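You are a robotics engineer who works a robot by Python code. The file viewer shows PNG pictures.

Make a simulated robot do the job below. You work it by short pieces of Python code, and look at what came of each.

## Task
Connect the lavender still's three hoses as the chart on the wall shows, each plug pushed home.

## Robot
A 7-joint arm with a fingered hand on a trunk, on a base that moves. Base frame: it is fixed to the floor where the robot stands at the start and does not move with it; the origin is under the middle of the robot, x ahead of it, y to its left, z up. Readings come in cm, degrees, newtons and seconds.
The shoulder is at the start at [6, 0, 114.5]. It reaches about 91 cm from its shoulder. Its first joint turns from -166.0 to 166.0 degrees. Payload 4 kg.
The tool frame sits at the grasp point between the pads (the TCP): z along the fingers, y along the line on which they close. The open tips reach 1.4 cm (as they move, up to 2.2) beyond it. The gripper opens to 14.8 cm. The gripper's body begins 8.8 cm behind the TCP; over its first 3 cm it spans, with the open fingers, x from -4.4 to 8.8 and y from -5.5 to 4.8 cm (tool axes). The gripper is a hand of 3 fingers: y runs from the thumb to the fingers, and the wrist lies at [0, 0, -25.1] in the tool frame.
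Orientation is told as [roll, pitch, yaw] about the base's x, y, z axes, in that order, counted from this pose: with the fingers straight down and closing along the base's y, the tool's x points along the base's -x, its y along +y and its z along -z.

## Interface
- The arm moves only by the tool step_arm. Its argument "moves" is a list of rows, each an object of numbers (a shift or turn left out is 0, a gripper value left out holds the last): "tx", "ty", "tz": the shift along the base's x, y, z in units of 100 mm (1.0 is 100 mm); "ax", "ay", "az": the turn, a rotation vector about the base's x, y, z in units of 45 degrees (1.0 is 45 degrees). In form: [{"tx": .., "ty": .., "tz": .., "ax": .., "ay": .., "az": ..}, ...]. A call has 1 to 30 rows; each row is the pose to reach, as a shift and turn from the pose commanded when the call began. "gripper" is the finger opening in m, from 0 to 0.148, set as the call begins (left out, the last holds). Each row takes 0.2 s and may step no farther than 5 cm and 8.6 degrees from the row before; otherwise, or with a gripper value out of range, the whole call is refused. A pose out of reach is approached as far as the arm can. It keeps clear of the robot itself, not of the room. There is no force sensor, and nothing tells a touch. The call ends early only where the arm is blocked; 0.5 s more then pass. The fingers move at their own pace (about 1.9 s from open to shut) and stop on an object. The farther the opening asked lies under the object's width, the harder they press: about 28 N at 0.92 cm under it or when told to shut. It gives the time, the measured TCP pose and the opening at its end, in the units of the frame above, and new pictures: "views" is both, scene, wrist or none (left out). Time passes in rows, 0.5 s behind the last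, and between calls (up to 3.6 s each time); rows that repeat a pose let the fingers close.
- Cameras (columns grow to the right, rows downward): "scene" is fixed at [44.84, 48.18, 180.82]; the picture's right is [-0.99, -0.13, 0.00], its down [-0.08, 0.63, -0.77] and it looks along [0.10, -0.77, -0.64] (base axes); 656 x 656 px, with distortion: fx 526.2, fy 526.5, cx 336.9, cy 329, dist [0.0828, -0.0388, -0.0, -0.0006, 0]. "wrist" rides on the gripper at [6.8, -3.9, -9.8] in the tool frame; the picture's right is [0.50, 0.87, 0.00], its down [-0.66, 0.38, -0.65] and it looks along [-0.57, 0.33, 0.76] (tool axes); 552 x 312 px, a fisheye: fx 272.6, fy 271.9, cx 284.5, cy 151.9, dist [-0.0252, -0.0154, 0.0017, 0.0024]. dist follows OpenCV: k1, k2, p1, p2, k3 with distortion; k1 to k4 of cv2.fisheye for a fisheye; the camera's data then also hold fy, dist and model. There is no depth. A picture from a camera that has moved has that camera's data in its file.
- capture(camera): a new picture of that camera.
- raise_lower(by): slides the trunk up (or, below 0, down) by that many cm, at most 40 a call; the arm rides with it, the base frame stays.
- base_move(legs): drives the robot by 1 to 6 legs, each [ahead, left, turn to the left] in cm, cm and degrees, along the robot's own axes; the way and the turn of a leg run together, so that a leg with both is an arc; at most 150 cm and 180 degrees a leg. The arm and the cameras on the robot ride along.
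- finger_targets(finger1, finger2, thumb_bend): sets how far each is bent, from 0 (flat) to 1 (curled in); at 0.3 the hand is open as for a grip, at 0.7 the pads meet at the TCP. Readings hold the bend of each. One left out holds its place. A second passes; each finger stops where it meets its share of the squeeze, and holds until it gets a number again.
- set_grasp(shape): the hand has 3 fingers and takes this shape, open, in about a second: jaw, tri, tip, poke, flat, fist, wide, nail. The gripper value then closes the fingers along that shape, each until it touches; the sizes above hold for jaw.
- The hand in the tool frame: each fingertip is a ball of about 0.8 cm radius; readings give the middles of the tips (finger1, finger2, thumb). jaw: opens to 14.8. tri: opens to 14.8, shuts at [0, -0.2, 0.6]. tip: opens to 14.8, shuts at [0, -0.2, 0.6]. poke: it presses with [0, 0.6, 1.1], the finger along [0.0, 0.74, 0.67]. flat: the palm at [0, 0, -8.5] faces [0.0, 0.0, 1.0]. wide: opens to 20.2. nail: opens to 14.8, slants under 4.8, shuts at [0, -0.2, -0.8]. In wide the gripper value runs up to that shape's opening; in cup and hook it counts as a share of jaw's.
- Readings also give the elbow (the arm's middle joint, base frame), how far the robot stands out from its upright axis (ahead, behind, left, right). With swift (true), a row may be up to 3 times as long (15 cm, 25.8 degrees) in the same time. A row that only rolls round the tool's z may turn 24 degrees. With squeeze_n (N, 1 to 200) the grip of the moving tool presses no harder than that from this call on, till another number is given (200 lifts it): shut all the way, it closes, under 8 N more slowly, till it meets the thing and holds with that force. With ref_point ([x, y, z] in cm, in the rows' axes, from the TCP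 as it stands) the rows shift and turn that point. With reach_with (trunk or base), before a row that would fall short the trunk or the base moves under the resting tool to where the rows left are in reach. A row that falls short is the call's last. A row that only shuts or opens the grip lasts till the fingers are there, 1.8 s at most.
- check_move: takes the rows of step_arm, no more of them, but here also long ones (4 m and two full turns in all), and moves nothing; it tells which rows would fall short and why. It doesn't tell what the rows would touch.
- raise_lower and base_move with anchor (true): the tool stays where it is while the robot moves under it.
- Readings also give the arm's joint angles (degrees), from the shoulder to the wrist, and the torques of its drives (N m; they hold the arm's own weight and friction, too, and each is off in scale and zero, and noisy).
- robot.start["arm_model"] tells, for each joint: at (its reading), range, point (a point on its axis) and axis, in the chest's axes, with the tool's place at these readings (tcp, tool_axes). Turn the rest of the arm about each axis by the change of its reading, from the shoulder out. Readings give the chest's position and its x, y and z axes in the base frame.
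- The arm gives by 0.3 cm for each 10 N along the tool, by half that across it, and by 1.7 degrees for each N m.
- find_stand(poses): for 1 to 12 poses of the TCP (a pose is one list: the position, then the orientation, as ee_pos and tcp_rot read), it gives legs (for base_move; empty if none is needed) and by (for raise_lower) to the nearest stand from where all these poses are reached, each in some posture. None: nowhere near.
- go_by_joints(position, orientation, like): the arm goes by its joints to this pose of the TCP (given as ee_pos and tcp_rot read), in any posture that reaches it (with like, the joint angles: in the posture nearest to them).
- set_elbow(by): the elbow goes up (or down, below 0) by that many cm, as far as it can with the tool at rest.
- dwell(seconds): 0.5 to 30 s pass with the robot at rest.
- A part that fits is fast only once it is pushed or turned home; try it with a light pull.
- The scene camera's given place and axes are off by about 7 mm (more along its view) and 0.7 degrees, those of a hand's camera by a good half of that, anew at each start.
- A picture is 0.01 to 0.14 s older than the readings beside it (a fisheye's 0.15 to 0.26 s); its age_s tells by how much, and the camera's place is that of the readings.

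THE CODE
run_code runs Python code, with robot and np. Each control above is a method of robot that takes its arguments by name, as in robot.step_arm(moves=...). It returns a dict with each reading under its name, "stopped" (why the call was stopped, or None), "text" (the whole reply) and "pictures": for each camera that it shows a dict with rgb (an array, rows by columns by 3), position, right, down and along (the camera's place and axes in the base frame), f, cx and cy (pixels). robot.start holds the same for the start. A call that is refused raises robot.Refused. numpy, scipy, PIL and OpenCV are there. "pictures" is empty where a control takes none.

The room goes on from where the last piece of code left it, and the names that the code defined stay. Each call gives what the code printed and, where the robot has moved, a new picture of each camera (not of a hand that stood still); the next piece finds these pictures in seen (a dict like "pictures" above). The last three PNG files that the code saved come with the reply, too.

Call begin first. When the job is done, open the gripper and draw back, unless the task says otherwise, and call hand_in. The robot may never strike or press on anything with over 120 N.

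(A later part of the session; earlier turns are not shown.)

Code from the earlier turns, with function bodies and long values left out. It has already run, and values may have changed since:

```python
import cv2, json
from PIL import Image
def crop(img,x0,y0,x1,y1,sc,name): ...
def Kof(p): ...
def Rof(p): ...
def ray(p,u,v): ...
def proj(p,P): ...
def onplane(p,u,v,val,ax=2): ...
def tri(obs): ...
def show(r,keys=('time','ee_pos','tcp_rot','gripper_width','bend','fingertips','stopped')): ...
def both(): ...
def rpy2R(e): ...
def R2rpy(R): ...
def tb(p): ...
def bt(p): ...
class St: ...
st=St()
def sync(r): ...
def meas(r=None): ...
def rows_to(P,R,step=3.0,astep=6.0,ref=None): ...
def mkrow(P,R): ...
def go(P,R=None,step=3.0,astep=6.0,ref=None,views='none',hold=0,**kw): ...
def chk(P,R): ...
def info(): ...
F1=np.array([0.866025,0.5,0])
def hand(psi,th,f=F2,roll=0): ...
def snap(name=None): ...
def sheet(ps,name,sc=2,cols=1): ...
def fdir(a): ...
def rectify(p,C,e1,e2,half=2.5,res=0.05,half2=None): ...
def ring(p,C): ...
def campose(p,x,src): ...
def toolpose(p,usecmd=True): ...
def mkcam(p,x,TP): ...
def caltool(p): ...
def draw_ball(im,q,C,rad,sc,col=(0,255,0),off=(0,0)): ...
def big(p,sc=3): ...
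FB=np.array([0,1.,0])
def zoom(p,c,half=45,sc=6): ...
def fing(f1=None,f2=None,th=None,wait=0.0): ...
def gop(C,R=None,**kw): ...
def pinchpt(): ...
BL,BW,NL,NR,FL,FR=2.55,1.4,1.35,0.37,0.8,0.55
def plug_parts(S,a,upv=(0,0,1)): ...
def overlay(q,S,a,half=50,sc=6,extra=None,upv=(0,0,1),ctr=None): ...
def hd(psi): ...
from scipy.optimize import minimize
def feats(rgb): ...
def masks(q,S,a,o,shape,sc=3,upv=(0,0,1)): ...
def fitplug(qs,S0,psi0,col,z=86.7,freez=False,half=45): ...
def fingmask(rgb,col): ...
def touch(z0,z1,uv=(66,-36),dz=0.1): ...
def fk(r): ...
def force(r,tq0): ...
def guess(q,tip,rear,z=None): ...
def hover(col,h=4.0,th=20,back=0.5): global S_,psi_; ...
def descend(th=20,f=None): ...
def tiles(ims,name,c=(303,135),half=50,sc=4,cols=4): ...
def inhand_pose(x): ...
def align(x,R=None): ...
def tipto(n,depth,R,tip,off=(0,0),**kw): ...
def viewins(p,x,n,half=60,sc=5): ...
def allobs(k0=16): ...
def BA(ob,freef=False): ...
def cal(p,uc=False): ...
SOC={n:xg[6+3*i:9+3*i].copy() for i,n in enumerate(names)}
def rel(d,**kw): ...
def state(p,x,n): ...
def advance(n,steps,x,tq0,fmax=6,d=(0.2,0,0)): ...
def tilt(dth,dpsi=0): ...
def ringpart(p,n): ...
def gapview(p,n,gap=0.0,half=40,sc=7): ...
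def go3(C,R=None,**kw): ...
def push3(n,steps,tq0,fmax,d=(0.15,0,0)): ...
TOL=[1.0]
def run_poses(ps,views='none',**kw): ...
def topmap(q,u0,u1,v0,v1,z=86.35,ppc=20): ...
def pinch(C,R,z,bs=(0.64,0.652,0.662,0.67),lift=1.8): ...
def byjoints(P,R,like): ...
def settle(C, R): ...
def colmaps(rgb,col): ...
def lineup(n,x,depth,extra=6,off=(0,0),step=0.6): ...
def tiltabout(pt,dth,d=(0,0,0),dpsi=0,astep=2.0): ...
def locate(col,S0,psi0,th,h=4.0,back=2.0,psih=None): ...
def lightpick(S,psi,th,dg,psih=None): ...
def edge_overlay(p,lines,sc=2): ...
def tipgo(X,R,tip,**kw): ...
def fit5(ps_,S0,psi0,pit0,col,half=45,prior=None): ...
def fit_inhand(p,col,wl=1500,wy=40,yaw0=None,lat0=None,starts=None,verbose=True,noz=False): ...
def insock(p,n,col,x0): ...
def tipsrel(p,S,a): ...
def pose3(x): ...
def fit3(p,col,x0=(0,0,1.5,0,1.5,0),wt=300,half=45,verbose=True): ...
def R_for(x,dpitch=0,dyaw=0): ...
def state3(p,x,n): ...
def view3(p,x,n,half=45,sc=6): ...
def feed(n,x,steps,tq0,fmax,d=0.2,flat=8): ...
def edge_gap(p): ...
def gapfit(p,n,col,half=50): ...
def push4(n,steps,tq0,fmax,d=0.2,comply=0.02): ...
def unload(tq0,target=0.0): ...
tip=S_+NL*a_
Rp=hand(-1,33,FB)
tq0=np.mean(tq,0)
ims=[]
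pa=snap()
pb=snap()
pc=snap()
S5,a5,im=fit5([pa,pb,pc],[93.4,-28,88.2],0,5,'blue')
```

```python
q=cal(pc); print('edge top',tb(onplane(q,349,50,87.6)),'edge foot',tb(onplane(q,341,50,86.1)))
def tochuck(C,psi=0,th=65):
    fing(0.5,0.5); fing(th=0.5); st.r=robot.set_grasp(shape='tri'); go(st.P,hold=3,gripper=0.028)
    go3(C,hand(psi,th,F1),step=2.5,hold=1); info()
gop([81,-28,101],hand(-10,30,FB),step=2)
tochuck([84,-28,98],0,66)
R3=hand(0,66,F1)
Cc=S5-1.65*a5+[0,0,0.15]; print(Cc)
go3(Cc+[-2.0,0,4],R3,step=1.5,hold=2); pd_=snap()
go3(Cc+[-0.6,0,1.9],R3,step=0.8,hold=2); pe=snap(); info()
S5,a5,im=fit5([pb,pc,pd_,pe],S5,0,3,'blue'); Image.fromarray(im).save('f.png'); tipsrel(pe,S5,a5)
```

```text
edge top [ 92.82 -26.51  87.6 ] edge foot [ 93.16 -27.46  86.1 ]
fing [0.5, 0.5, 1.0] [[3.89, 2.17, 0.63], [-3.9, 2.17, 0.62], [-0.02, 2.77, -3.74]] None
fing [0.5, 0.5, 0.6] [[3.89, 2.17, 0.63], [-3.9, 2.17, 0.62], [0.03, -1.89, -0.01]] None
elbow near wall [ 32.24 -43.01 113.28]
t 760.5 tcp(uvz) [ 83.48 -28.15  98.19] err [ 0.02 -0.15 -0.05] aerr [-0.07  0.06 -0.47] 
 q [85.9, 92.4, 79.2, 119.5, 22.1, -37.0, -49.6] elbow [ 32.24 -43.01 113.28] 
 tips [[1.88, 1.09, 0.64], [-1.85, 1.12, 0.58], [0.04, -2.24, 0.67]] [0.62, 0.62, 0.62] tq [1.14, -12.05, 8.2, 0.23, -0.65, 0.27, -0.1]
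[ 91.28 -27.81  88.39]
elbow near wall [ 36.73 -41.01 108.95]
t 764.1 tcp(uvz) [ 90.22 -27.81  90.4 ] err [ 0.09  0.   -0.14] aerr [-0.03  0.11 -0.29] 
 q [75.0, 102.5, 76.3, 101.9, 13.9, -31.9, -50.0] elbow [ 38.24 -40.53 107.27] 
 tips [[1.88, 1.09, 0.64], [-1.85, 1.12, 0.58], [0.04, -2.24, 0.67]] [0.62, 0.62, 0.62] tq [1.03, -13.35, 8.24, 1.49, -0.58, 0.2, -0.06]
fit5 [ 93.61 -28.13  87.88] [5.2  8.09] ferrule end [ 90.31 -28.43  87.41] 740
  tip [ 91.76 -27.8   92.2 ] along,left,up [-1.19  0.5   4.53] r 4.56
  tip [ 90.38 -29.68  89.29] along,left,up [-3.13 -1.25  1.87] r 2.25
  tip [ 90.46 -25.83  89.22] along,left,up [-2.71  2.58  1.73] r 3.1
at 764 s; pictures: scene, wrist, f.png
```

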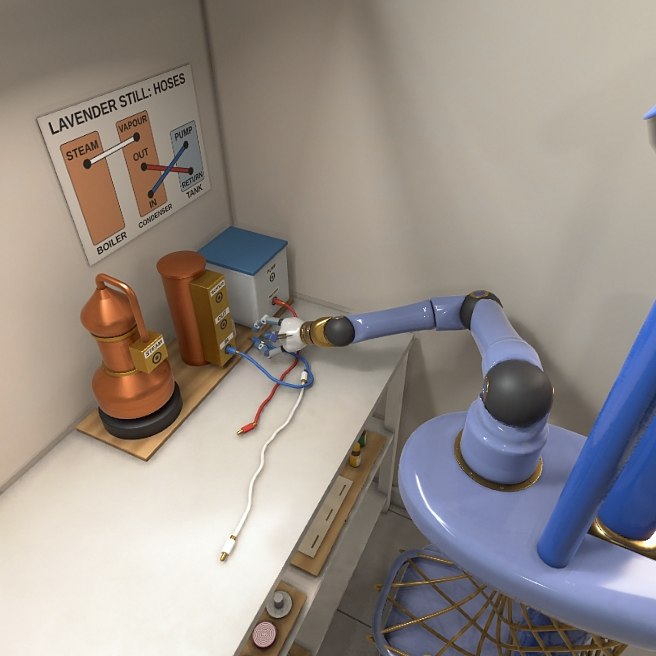

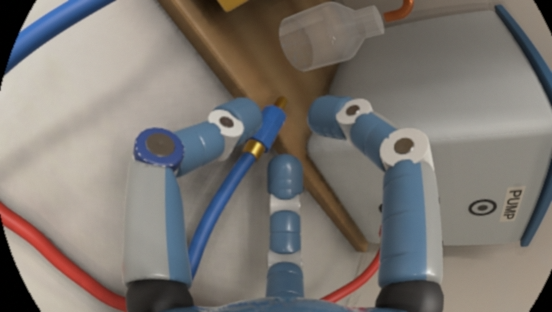

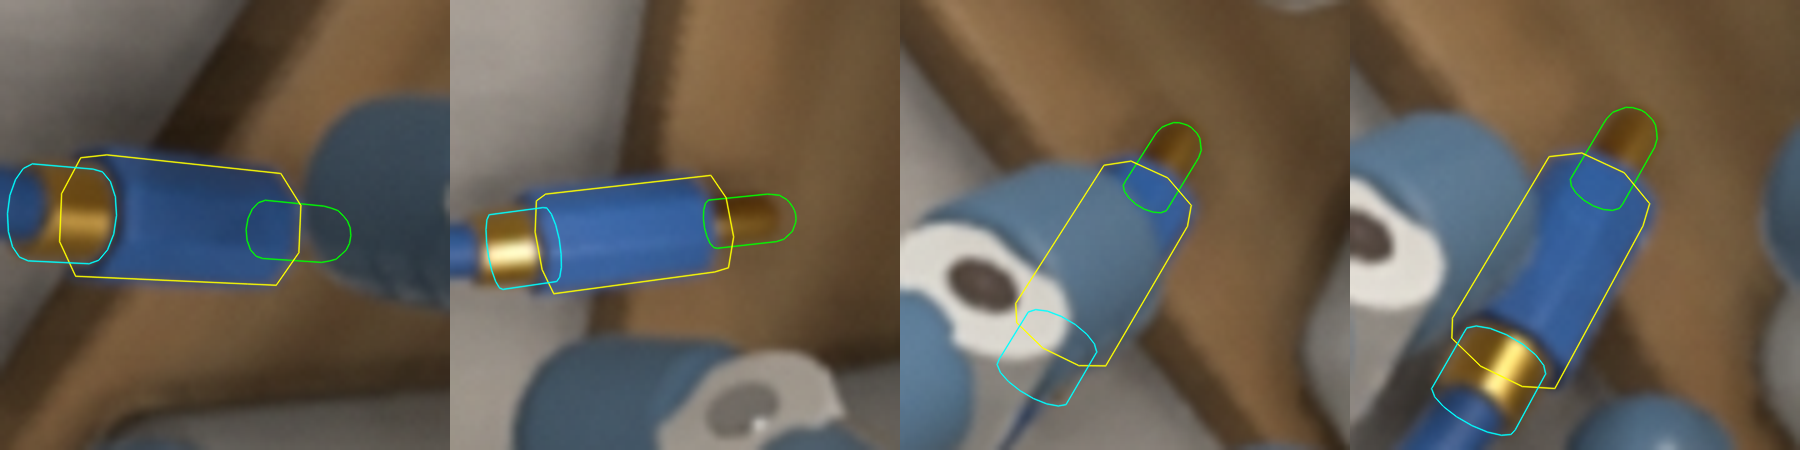

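```python
rel([-1,0,2],step=1)
st.r=robot.set_elbow(by=25); print(st.r['stopped']); info()
vs=[]
for d,psi,th in (([-1.5,3.0,2.8],-15,60),([-1.2,-2.5,2.6],12,66),([-3.5,1,1.6],0,72),([-0.4,0,1.9],0,66)):
    go3(Cc+[-1,0,3.5],step=1.5)
    go3(Cc+d,hand(psi,th,F1),step=1.0,hold=2); vs.append(snap())
info()
S5,a5,im=fit5(vs,S5,3,5,'blue'); Image.fromarray(im).save('f.png'); tipsrel(vs[-1],S5,a5)
```

```text
None
t 767.2 tcp(uvz) [ 89.09 -27.81  92.53] err [-0.04 -0.   -0.01] aerr [ 0.01  0.   -0.17] 
 q [34.1, 55.7, 12.1, 105.4, -28.7, -44.2, 60.3] elbow [ 51.14 -25.85 131.61] 
 tips [[1.88, 1.09, 0.64], [-1.85, 1.12, 0.58], [0.04, -2.24, 0.67]] [0.62, 0.62, 0.62] tq [0.39, -16.74, 2.11, -4.05, -0.06, -0.93, -0.09]
t 775.8 tcp(uvz) [ 90.26 -27.7   90.48] err [-0.07  0.11 -0.06] aerr [ 0.09 -0.05 -0.17] 
 q [37.8, 60.9, 17.7, 101.5, -27.8, -42.4, 54.5] elbow [ 51.35 -27.78 129.09] 
 tips [[1.88, 1.09, 0.64], [-1.85, 1.12, 0.58], [0.04, -2.24, 0.67]] [0.62, 0.62, 0.62] tq [0.71, -16.92, 2.63, -3.84, -0.06, -1.04, -0.11]
fit5 [ 93.05 -27.76  88.34] [1.46 4.4 ] ferrule end [ 89.71 -27.85  88.08] 737
  tip [ 91.78 -27.74  92.26] along,left,up [-0.96  0.06  4.01] r 4.01
  tip [ 90.41 -29.62  89.34] along,left,up [-2.6  -1.79  1.21] r 2.16
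  tip [ 90.49 -25.76  89.28] along,left,up [-2.43  2.07  1.13] r 2.36
at 776 s; pictures: scene, wrist, f.png
```

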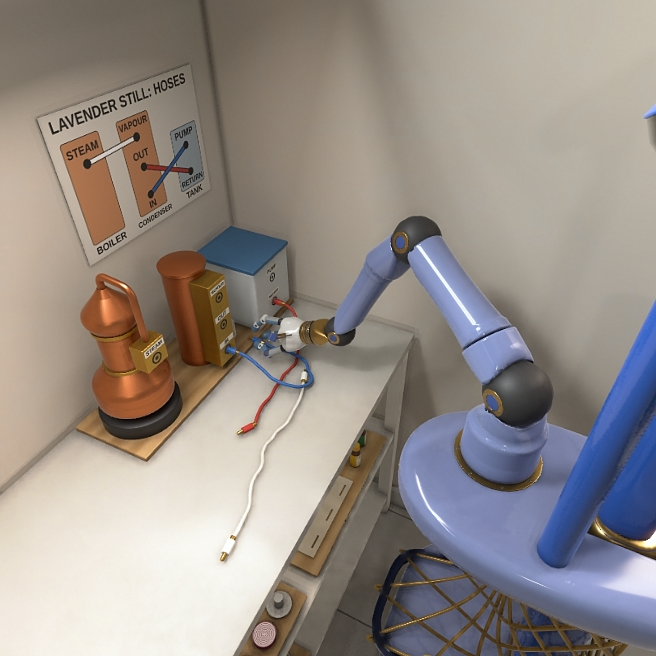

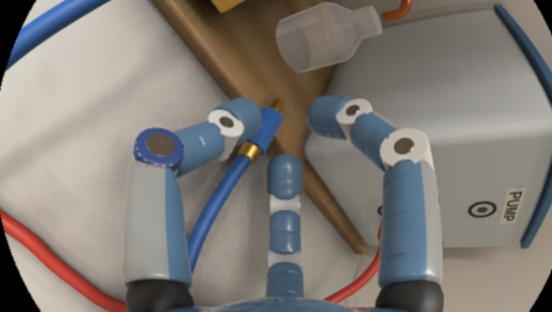

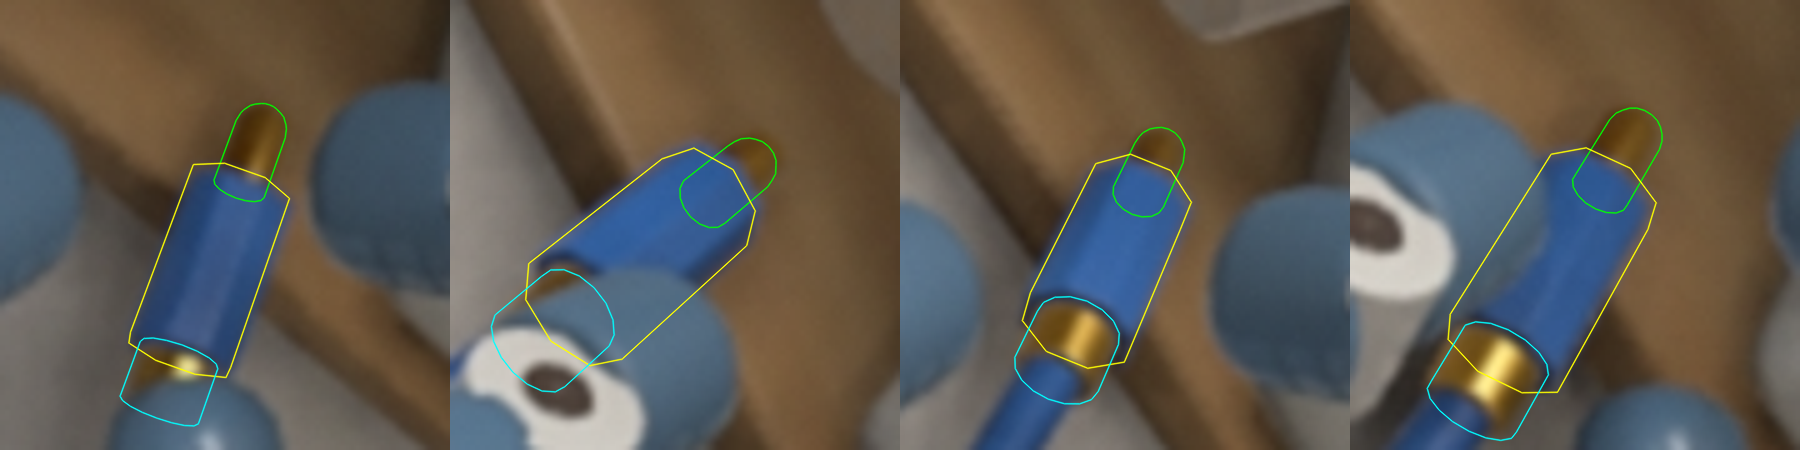

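```python
Cc=np.array([91.5,-27.83,88.35]); R3=hand(1,68,F1)
go3(Cc+[0,0,1.3],R3,step=0.5,hold=1); tq0=np.array(st.r['joint torques']); ims=[snap()]
for dz in (0.7,0.3,0.0):
    go3(Cc+[0,0,dz],step=0.3,hold=1); ims.append(snap()); F=force(st.r,tq0); print(dz,F.round(1),tb(meas()[0]-st.P))
    if F[2]>3: break
tipsrel(ims[-1],S5,a5)
for g in (0.022,0.018,0.014,0.010):
    go(st.P,hold=3,gripper=g); ims.append(snap()); print(g,st.r['fingertips'],st.r['gripper_width'],st.r['bend'],force(st.r,tq0).round(1))
tiles(ims,'t.png',c=(285,135),half=60,sc=4,cols=4)
```

```text
0.7 [-0.9  0.2  0.3] [0.04 0.01 0.01]
0.3 [-0.9  0.1  0.3] [ 0.03 -0.12 -0.15]
0.0 [-0.5  0.1  0.4] [ 0.02 -0.05 -0.04]
  tip [ 92.48 -27.86  90.37] along,left,up [-0.41 -0.08  2.07] r 2.07
  tip [ 91.25 -29.77  87.41] along,left,up [-1.91 -1.96 -0.78] r 2.11
  tip [ 91.27 -25.92  87.33] along,left,up [-1.8   1.89 -0.87] r 2.08
0.022 [[1.72, 0.99, 0.66], [-1.6, 0.98, 0.54], [0.02, -1.97, 0.57]] 2.18 [0.64, 0.64, 0.64] [ 0.1 -0.2  0.1]
0.018 [[1.17, 0.75, 0.41], [-1.29, 0.78, 0.47], [-0.02, -1.6, 0.51]] 1.9 [0.68, 0.67, 0.65] [-0.2 -0.1  0.6]
0.014 [[1.08, 0.61, 0.3], [-1.24, 0.73, 0.46], [0.01, -1.35, 0.53]] 1.84 [0.69, 0.67, 0.65] [0.1 0.1 1.2]
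0.01 [[1.05, 0.65, 0.31], [-1.24, 0.73, 0.46], [0.02, -1.33, 0.47]] 1.77 [0.69, 0.68, 0.66] [0.5 0.4 2.3]
at 784 s; pictures: scene, wrist, t.png
```

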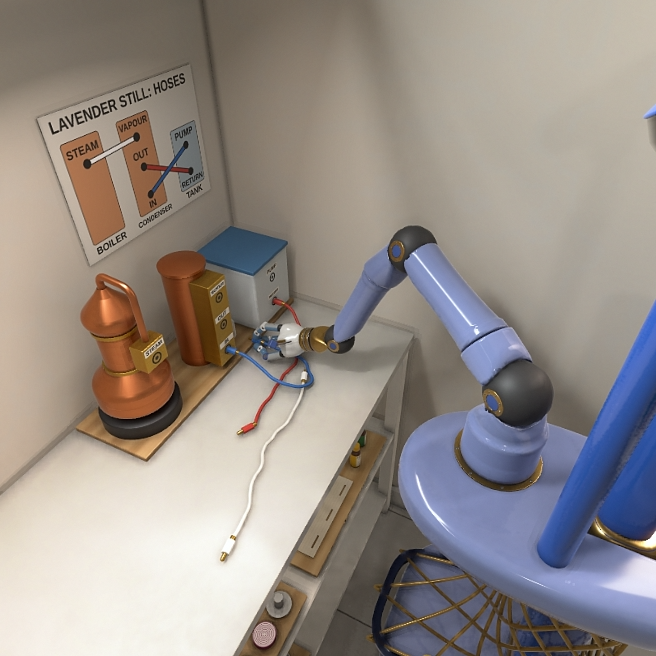

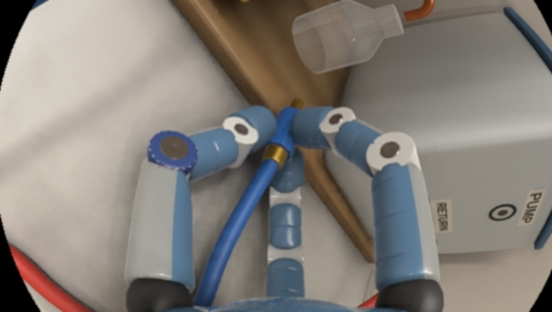

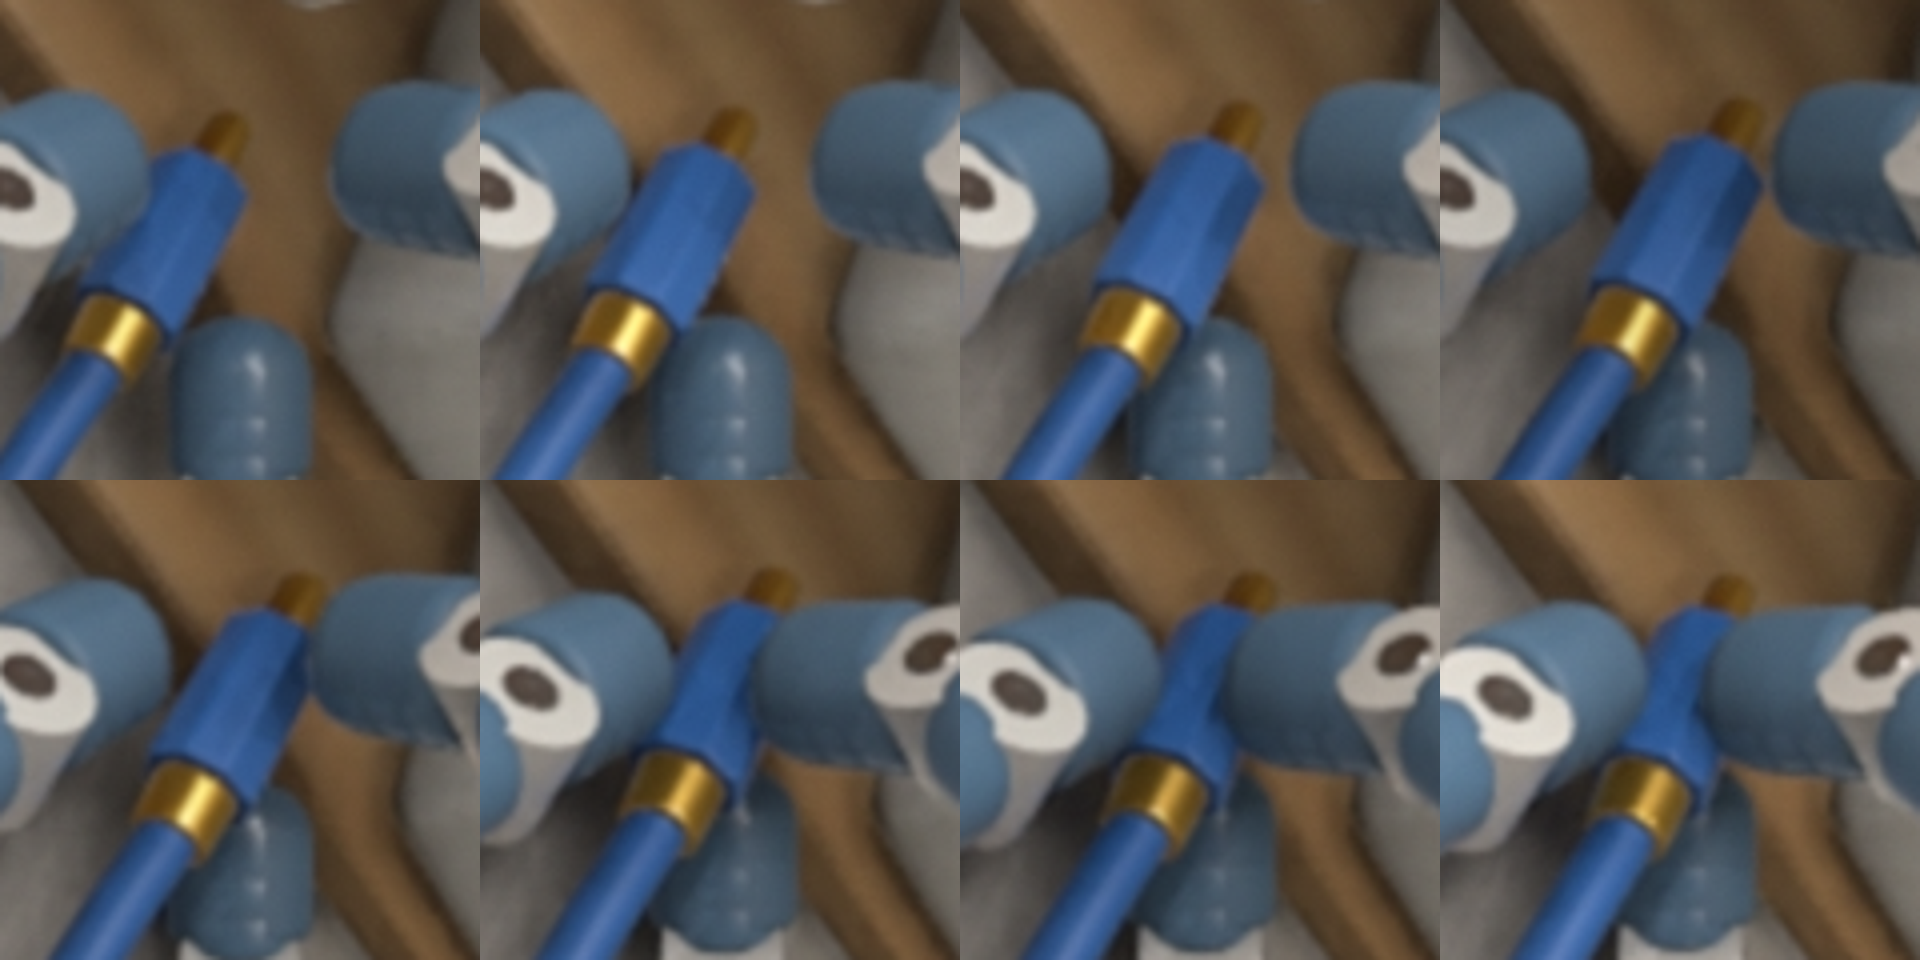

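```python
rel([-0.3,0,0.5],step=0.3,hold=1); go(st.P,hold=2,gripper=0.0)
go3([88,-28.5,92],hand(0,68,F1),step=1.0); p1=snap()
go3([85.5,-33,98],hand(0,68,F1),step=1.5); info()
go3([85.5,-40.4,100.4],hand(0,68,F1),step=1.5,hold=2); info(); p=snap()
x3,im=fit3(p,'blue',(0,0,1.5,0,2.2,0)); Image.fromarray(np.hstack([im,zoom(p,np.array([282,137]),45,7)[0]])).save('f.png')
```

```text
t 788.9 tcp(uvz) [ 84.96 -33.02  98.15] err [ 0.02 -0.02 -0.07] aerr [-0.01 -0.17 -0.27] 
 q [49.2, 48.7, 19.4, 111.5, -39.6, -42.4, 61.9] elbow [ 44.86 -29.8  135.66] 
 tips [[0.93, 0.59, 0.33], [-1.24, 0.73, 0.46], [0.02, -1.25, 0.48]] [0.7, 0.68, 0.66] tq [0.98, -14.9, 2.76, -4.65, 0.0, -1.13, -0.09]
t 791.0 tcp(uvz) [ 84.98 -40.42 100.42] err [ 0.03 -0.02 -0.2 ] aerr [-0.04 -0.22 -0.35] 
 q [57.1, 49.8, 21.4, 101.9, -57.0, -36.3, 75.9] elbow [ 42.39 -32.49 134.77] 
 tips [[0.93, 0.59, 0.33], [-1.24, 0.73, 0.46], [0.02, -1.25, 0.48]] [0.7, 0.68, 0.66] tq [0.93, -16.25, 3.02, -4.94, 0.2, -1.05, -0.11]
fit3 [-0.07 -0.33  2.02 -1.56 17.68 37.17] tip [0.52 0.48 3.56] r [1.37 1.24 1.21] along [-1.6  -2.   -2.01] cost 96 92
at 791 s; pictures: scene, wrist, f.png
```

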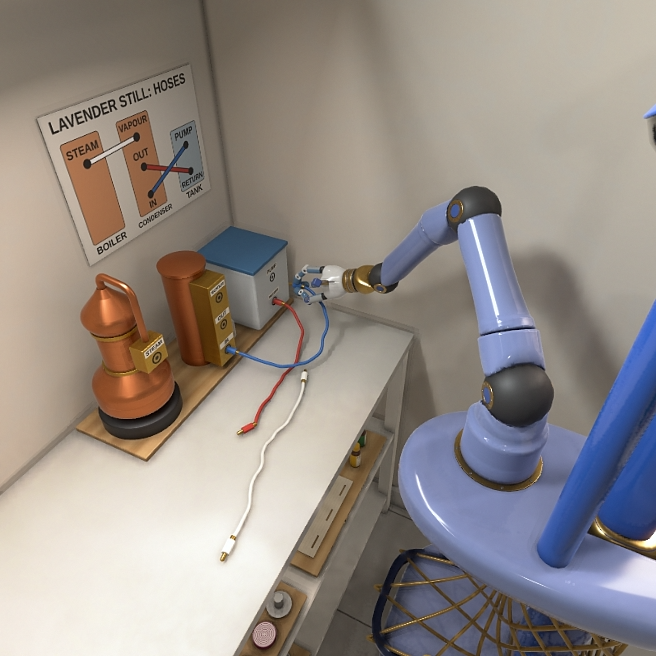

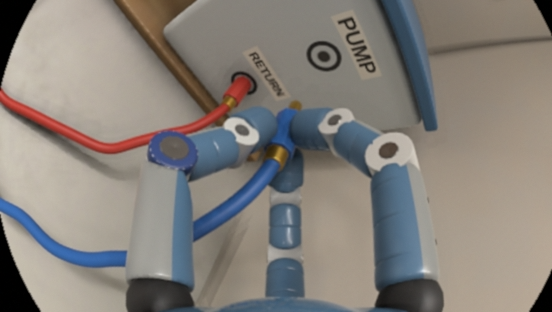

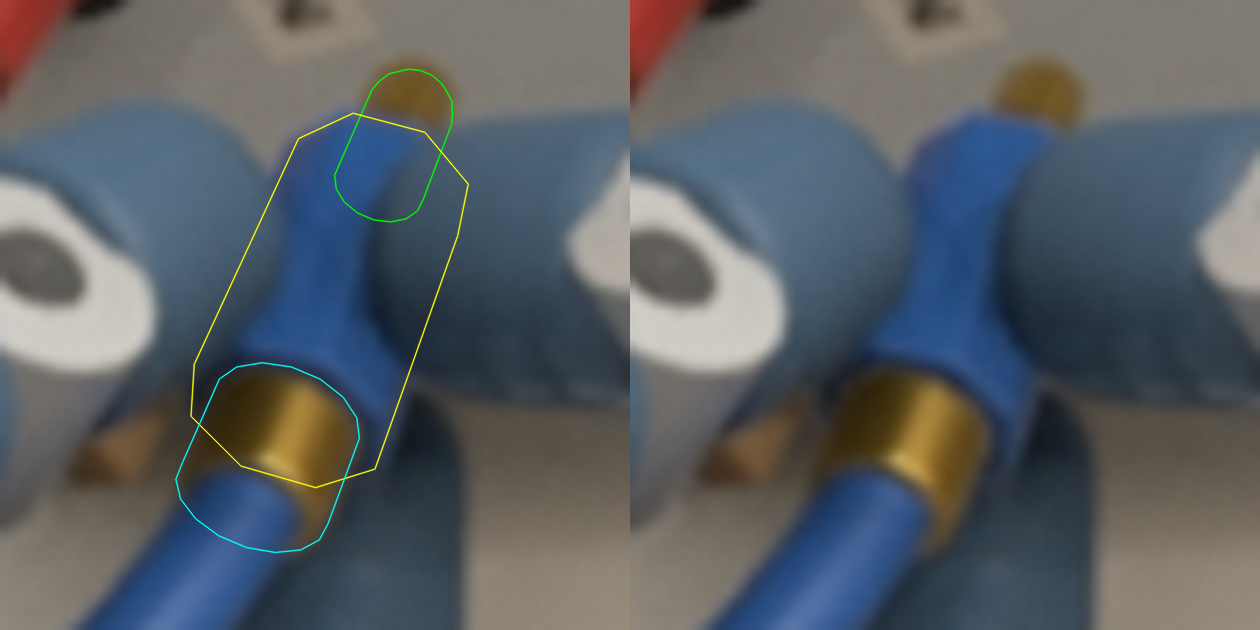

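```python
def fit3(p,col,x0=(0,0,1.5,0,1.5,0),wt=100,half=45,verbose=True,wn=6,wbo=1.0):
    q=caltool(p); c=np.array([282,137]); o=c-half; im=p['rgb'][o[1]:o[1]+2*half,o[0]:o[0]+2*half]
    br,bo=colmaps(im,col); w=1-cv2.dilate(fingmask(im,col).astype(np.uint8),np.ones((2,2),np.uint8)).astype(np.float32)
    Y,X=np.mgrid[:2*half,:2*half]
    S,a,upv=pose3(x0); f=proj(q,S-(BL+0.4)*a)-o; d=proj(q,S)-o-f; d/=np.linalg.norm(d); s=(X-f[0])*d[0]+(Y-f[1])*d[1]
    if bo is not None: w[(s<2)&(bo>0.2)]=0
    else: w[(s<2)&(im.min(2)>120)]=0
    t=proj(q,S+NL*0.8*a)-o
    wb=w*((np.hypot(X-f[0],Y-f[1])<20)+wn*(np.hypot(X-t[0],Y-t[1])<14))
    tp=p['tips']
    def rad(S,a): dd=tp-S; return np.linalg.norm(dd-np.outer(dd@a,a),axis=1)
    def cost(x,pri=True):
        S,a,upv=pose3(x); m1,m2=masks(q,S,a,o,br.shape,upv=upv)
        e=(wb*(m1-br)**2).sum()+(wbo*(w*(m2-bo)**2).sum() if bo is not None else 0)
        r=rad(S,a); return e+(wt*((r-r.mean())**2).sum() if pri else 0)
    best=None
    for ro in (0,0.5,1.0):
        x=np.array(x0,float); x[5]=ro
        for it in range(3):
            so=minimize(cost,x,method='Nelder-Mead',options=dict(initial_simplex=np.vstack([x,x+(0.25,-0.15,0.08)[it]*np.eye(6)]),xatol=0.005,fatol=0.03,maxfev=500)); x=so.x
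        if best is None or so.fun<best.fun: best=so
    S,a,upv=pose3(best.x)
    if verbose: print('fit3',best.x*[1,1,1,10,10,30],'tip',S+NL*a,'r',rad(S,a),'along',(tp-S)@a,'cost',round(best.fun),round(cost(best.x,False)))
    return best.x,overlay(q,S,a,45,7,upv=upv,ctr=c)
x3,im=fit3(p,'blue',x3)
Ri,tip=R_for(x3)
tipto('PUMP',-2.5,Ri,tip,step=1.0,astep=3,hold=1); p1=snap()
x3,im=fit3(p1,'blue',x3); Ri,tip=R_for(x3)
tipto('PUMP',-1.0,Ri,tip,step=0.5,hold=2); p2=snap(); info()
for p in (p1,p2):
    X,_=ringpart(p,'PUMP'); print('ring',X-SOC['PUMP'],state3(p,x3,'PUMP'))
Image.fromarray(np.hstack([view3(p1,x3,'PUMP'),view3(p2,x3,'PUMP')])).save('f.png')
```

```text
fit3 [-0.09 -0.36  2.07 -1.49 17.48 15.63] tip [0.49 0.49 3.61] r [1.4  1.22 1.22] along [-1.65 -2.04 -2.05] cost 176 173
fit3 [-0.09 -0.35  2.05 -1.48 17.31 18.48] tip [0.49 0.48 3.6 ] r [1.5  1.23 1.21] along [-1.65 -2.03 -2.03] cost 183 178
t 794.0 tcp(uvz) [ 89.09 -40.24 100.91] err [ 0.02  0.1  -0.05] aerr [-0.02  0.11 -0.16] 
 q [54.9, 55.2, 22.7, 93.9, -58.0, -37.5, 76.4] elbow [ 44.52 -33.1  132.24] 
 tips [[1.03, 0.62, 0.29], [-1.24, 0.73, 0.46], [0.02, -1.25, 0.48]] [0.7, 0.68, 0.66] tq [1.15, -17.31, 3.49, -5.09, 0.15, -1.05, -0.07]
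ring [ 0.   -0.01  0.17] (array([-2.39, -0.04,  0.07]), array([-0.14, -0.11]))
ring [0.   0.05 0.16] (array([-0.88,  0.04,  0.08]), array([-0.18, -0.07]))
at 794 s; pictures: scene, wrist, f.png
```

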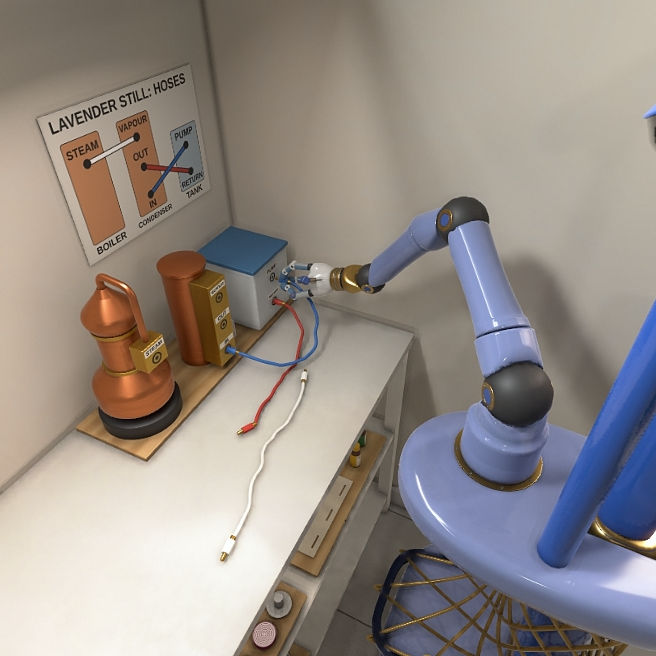

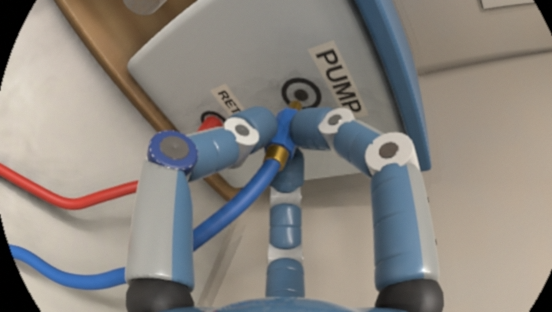

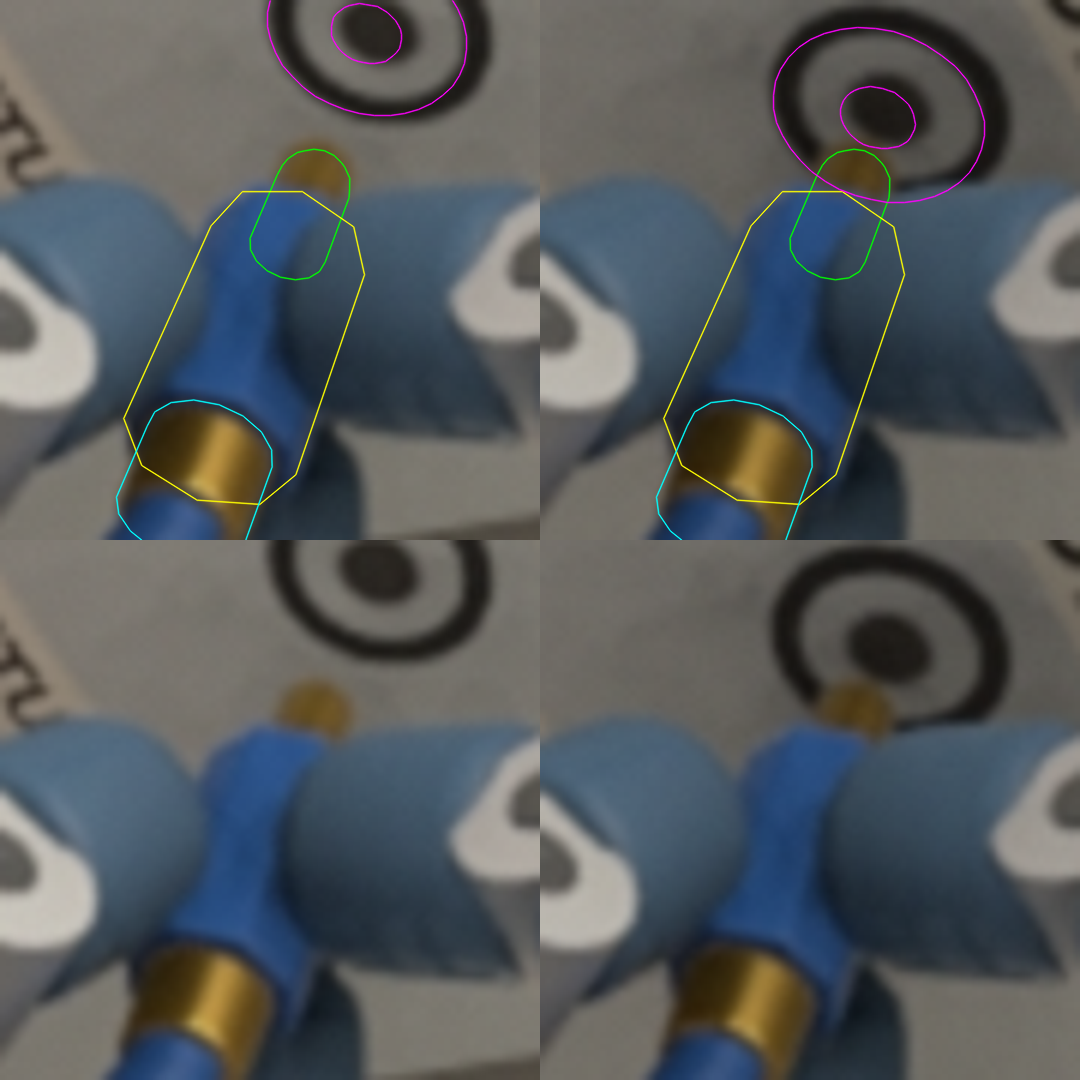

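```python
def feed(n,x,steps,tq0,fmax,d=0.2,comply=0.025):
    out=[]; F=force(st.r,tq0)
    for k in range(steps):
        db=lambda f: np.sign(f)*max(abs(f)-0.7,0)
        rel([d,np.clip(comply*db(F[1]),-0.08,0.08),np.clip(comply*db(F[2]),-0.08,0.08)],hold=1); p=snap(); F=force(st.r,tq0); out.append(p); p['F']=F
        s_,a_=state3(p,x,n); print(k,'tip',s_,'F',F.round(1),'err',tb(meas()[0]-st.P),np.array(st.r['fingertips']).mean(0),st.r['gripper_width'])
        if -F[0]>fmax or np.hypot(F[1],F[2])>8: break
    return out
tipto('PUMP',-0.7,Ri,tip,off=(0.0,0.08),step=0.3,hold=1); tq=[st.r['joint torques']]
rel([0.2,0,0],hold=1); tq.append(st.r['joint torques']); tq0=np.mean(tq,0)
TOL[0]=2.0
ims=feed('PUMP',x3,11,tq0,15)
tiles(ims,'t.png',c=(290,120),half=40,sc=4,cols=6)
```

```text
0 tip [-0.28 -0.01  0.12] F [ 0.1  0.1 -0.1] err [-0.02  0.04 -0.13] [-0.06  0.03  0.41] 1.76
1 tip [-0.01  0.03  0.19] F [ 0.1 -0.   0.1] err [0.07 0.05 0.01] [-0.06  0.03  0.41] 1.76
2 tip [ 0.27 -0.02  0.09] F [-0.2  0.1 -0. ] err [ 0.06 -0.07 -0.1 ] [-0.06  0.03  0.41] 1.8
3 tip [ 0.33 -0.05  0.12] F [-0.4 -0.1 -0.8] err [-0.05 -0.04 -0.11] [-0.01  0.02  0.4 ] 1.84
4 tip [0.54 0.12 0.13] F [-2.6 -0.5 -1. ] err [-0.04  0.14 -0.1 ] [-0.04  0.02  0.4 ] 1.84
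5 tip [ 0.6  -0.08  0.23] F [-4.  -0.1 -0.5] err [-0.23 -0.08  0.01] [-0.08  0.04  0.37] 1.85
6 tip [ 0.71 -0.04  0.21] F [-6.   0.2 -0.6] err [-0.3  -0.1  -0.04] [-0.08  0.04  0.37] 1.85
7 tip [ 1.   -0.05  0.17] F [-5.5  0.4 -0.8] err [-0.16 -0.09 -0.06] [-0.08  0.04  0.37] 1.85
8 tip [ 1.   -0.1   0.16] F [-9.4  0.3 -0.2] err [-0.37 -0.12 -0.12] [-0.08  0.04  0.37] 1.85
9 tip [1.05 0.03 0.24] F [-11.7   0.4  -0.3] err [-0.5   0.03  0.05] [-0.1   0.02  0.32] 1.86
10 tip [1.12 0.01 0.26] F [-14.5   0.7  -0.4] err [-0.64  0.01  0.06] [-0.1   0.02  0.32] 1.87
at 806 s; pictures: scene, wrist, t.png
```

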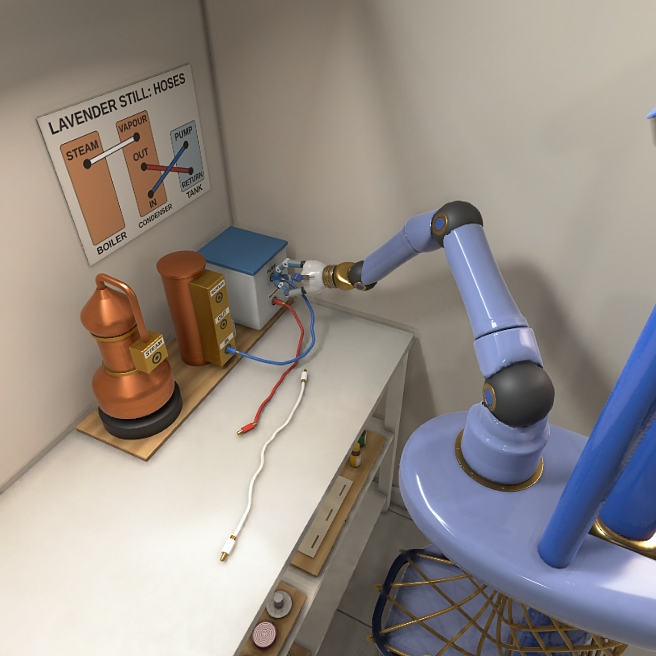

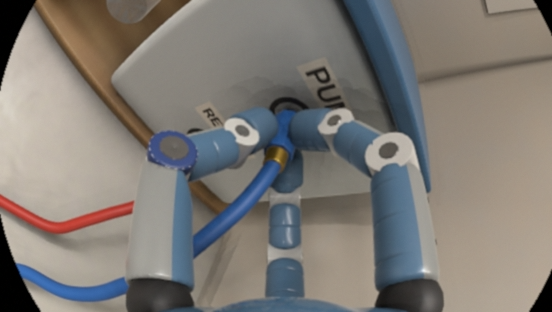

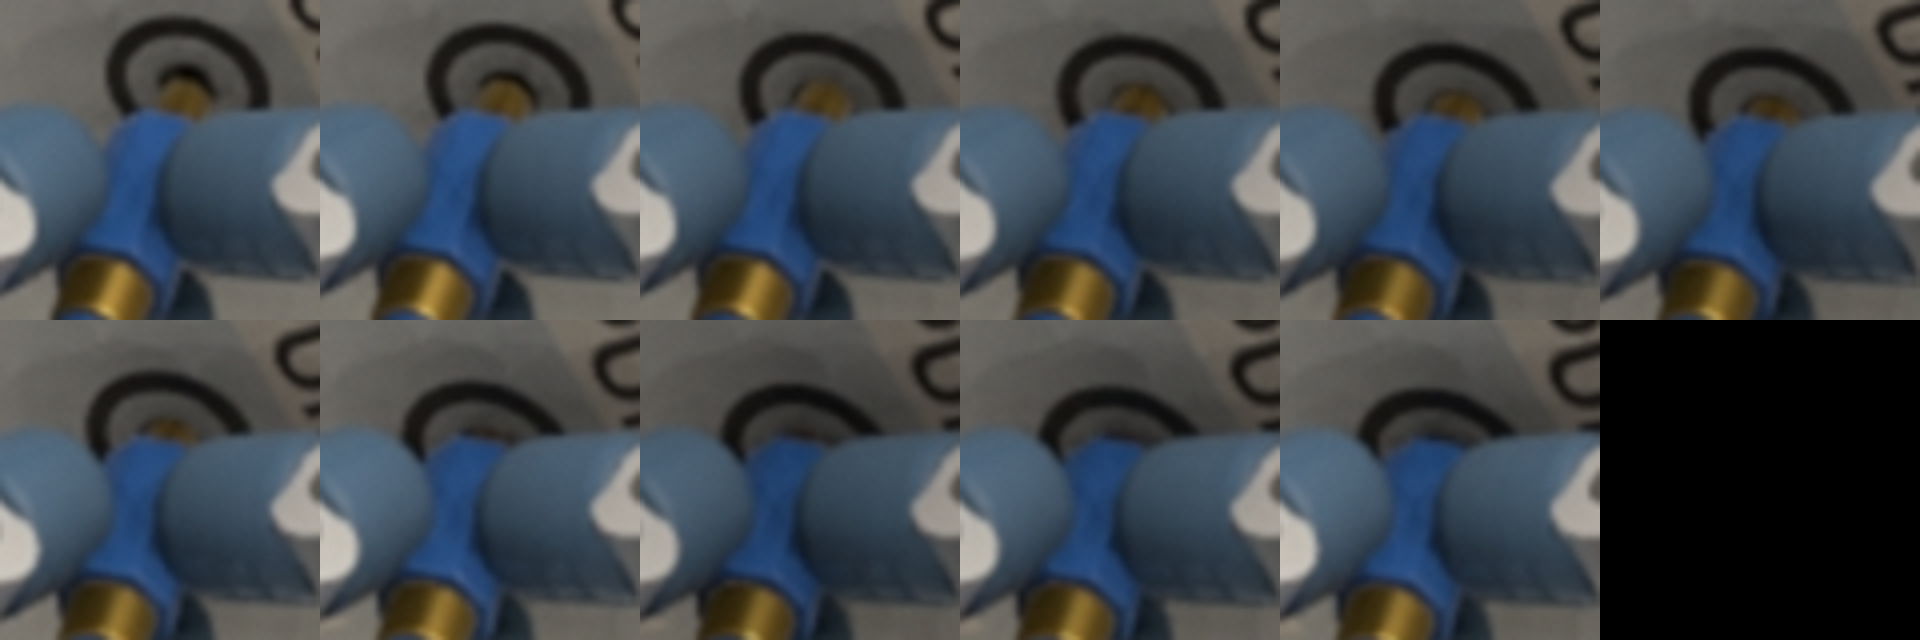

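```python
print(edge_gap(ims[-1]))
ims=push4('PUMP',7,tq0,26)
tiles(ims,'t.png',c=(290,120),half=40,sc=4,cols=7)
```

```text
(np.float64(14.5), np.float64(23.49), np.float64(8.99))
0 tips-soc [-2.04  0.02  0.47] F [-17.    0.9  -0.6] err [-0.7  -0.04  0.07] 1.92 [15.13, 23.69, 8.56]
1 tips-soc [-2.07  0.05  0.37] F [-20.1   1.7  -0.1] err [-0.95 -0.08 -0.1 ] 1.92 [15.55, 23.88, 8.33]
2 tips-soc [-1.63  0.01  0.46] F [-18.5   0.7   0.4] err [-0.71 -0.21  0.03] 1.88 [19.85, 24.03, 4.17]
3 tips-soc [-1.61  0.    0.47] F [-22.5   0.8   0.7] err [-0.88 -0.22  0.04] 1.88 [20.27, 24.17, 3.9]
4 tips-soc [-1.59  0.    0.48] F [-22.8   1.1  -0.4] err [-1.06 -0.24  0.03] 1.94 [20.44, 24.13, 3.69]
5 tips-soc [-1.57 -0.04  0.46] F [-26.5   0.8  -0.3] err [-1.25 -0.26  0.06] 1.95 [20.68, 24.37, 3.69]
at 810 s; pictures: scene, wrist
```

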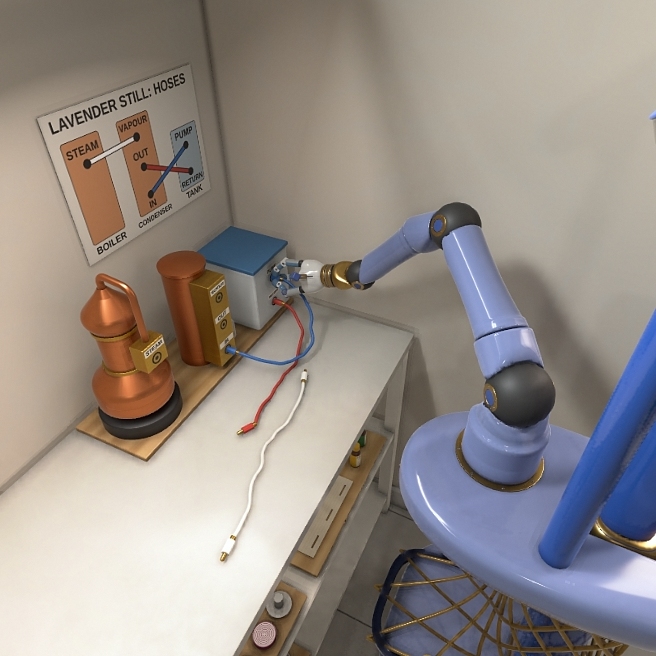

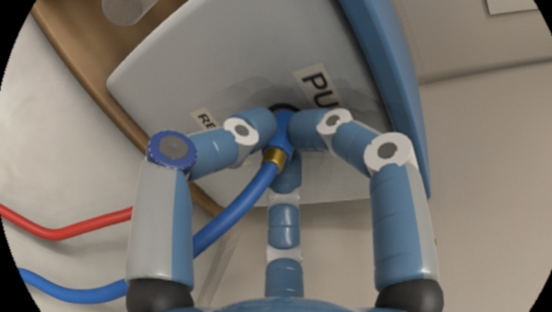

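```python
def finish(n,tq0):
    unload(tq0); p0=snap(); print(edge_gap(p0))
    unload(tq0,6.0); p1=snap(); print(edge_gap(p1))
    unload(tq0,-15); unload(tq0,-2); p2=snap(); print(edge_gap(p2))
    go(st.P,hold=6,gripper=0.04); p3=snap(); print(edge_gap(p3))
    TOL[0]=1.0
    tiles([p0,p1,p2,p3],'t.png',c=(285,122),half=40,sc=6,cols=4)
finish('PUMP',tq0)
```

```text
unloaded [-0.9 -2.7  0.4]
(np.float64(19.67), np.float64(23.47), np.float64(3.8))
unloaded [ 6.6 -3.4  0. ]
(np.float64(19.97), np.float64(23.65), np.float64(3.68))
unloaded [-14.3  -0.4   0.6]
unloaded [-2.4 -2.7  1. ]
(np.float64(20.57), np.float64(24.09), np.float64(3.52))
(np.float64(20.47), np.float64(24.55), np.float64(4.07))
at 819 s; pictures: scene, wrist, t.png
```

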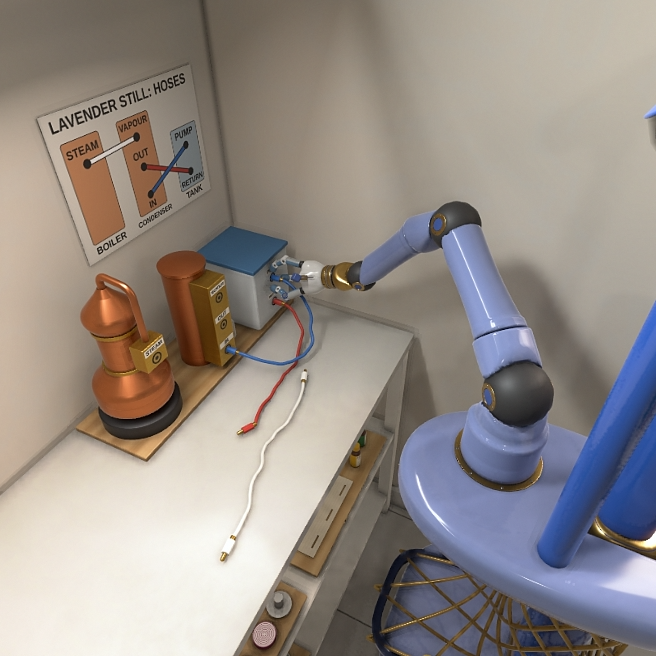

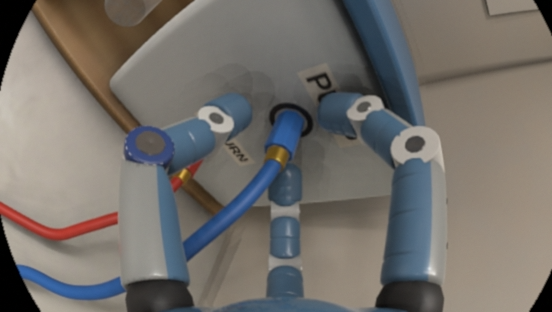

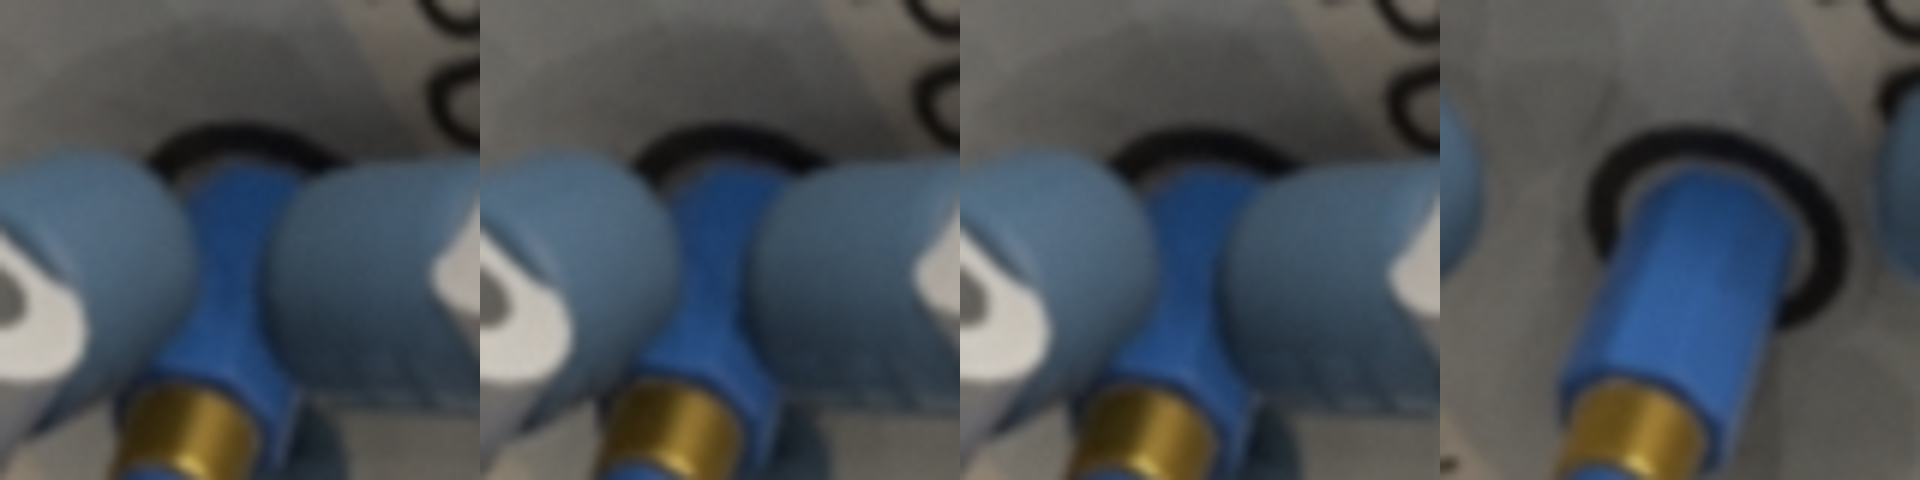

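```python
rel([-2.5,0,0.6],step=1); rel([-3,1,5],step=1.5)
go3([78,-28,108],hand(0,55,F1),step=2.5); 
go3([76,-12,103],hand(0,30,F1),step=2.5,hold=1); info()
go(st.P,hold=6,gripper=0.09)
fing(0.5,0.5,1.0); fing(0.6,0.6)
gop([77,-3,96],hand(45,22,FB),step=2.5,hold=1); info()
gop([77.8,-2.7,93],step=2.5,hold=2)
p=snap(); Image.fromarray(big(p,2)).save('w.png'); info()
```

```text
t 824.8 tcp(uvz) [ 75.79 -12.08 103.5 ] err [ 0.09 -0.08 -0.02] aerr [-0.26 -0.1  -0.17] 
 q [35.8, 19.6, 37.1, 122.1, -42.6, 15.3, 95.5] elbow [ 38.69 -16.34 146.24] 
 tips [[2.48, 1.37, 0.56], [-2.53, 1.37, 0.59], [0.11, -2.84, 0.58]] [0.59, 0.59, 0.6] tq [1.25, -9.14, 2.05, -5.85, -0.03, -0.58, -0.12]
fing [0.5, 0.5, 0.92] [[3.83, 2.17, 0.58], [-3.92, 2.11, 0.6], [0.05, 1.99, -2.36]] None
fing [0.6, 0.6, 1.0] [[2.33, 1.29, 0.57], [-2.24, 1.29, 0.65], [-0.01, 2.86, -3.95]] None
t 833.8 tcp(uvz) [76.37 -3.63 96.17] err [ 0.1   0.1  -0.06] aerr [-0.07 -0.21 -0.05] 
 q [49.9, 56.0, 68.6, 110.5, -62.9, 39.2, 2.7] elbow [ 47.35 -29.4  133.4 ] 
 tips [[2.33, 1.29, 0.57], [-2.24, 1.29, 0.65], [0.02, 2.89, -3.87]] [0.6, 0.6, 1.0] tq [0.74, -12.35, 6.24, -3.95, -0.05, -0.37, -0.14]
t 834.6 tcp(uvz) [77.05 -3.35 93.28] err [-0.02  0.08  0.05] aerr [-0.   -0.14 -0.05] 
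 q [46.6, 58.3, 64.1, 109.1, -65.8, 36.4, 4.1] elbow [ 48.96 -28.94 131.94] 
 tips [[2.33, 1.29, 0.57], [-2.24, 1.29, 0.65], [-0.01, 2.94, -3.85]] [0.6, 0.6, 1.0] tq [1.26, -13.7, 6.23, -3.31, -0.15, -0.51, -0.05]
at 835 s; pictures: scene, wrist, w.png
```

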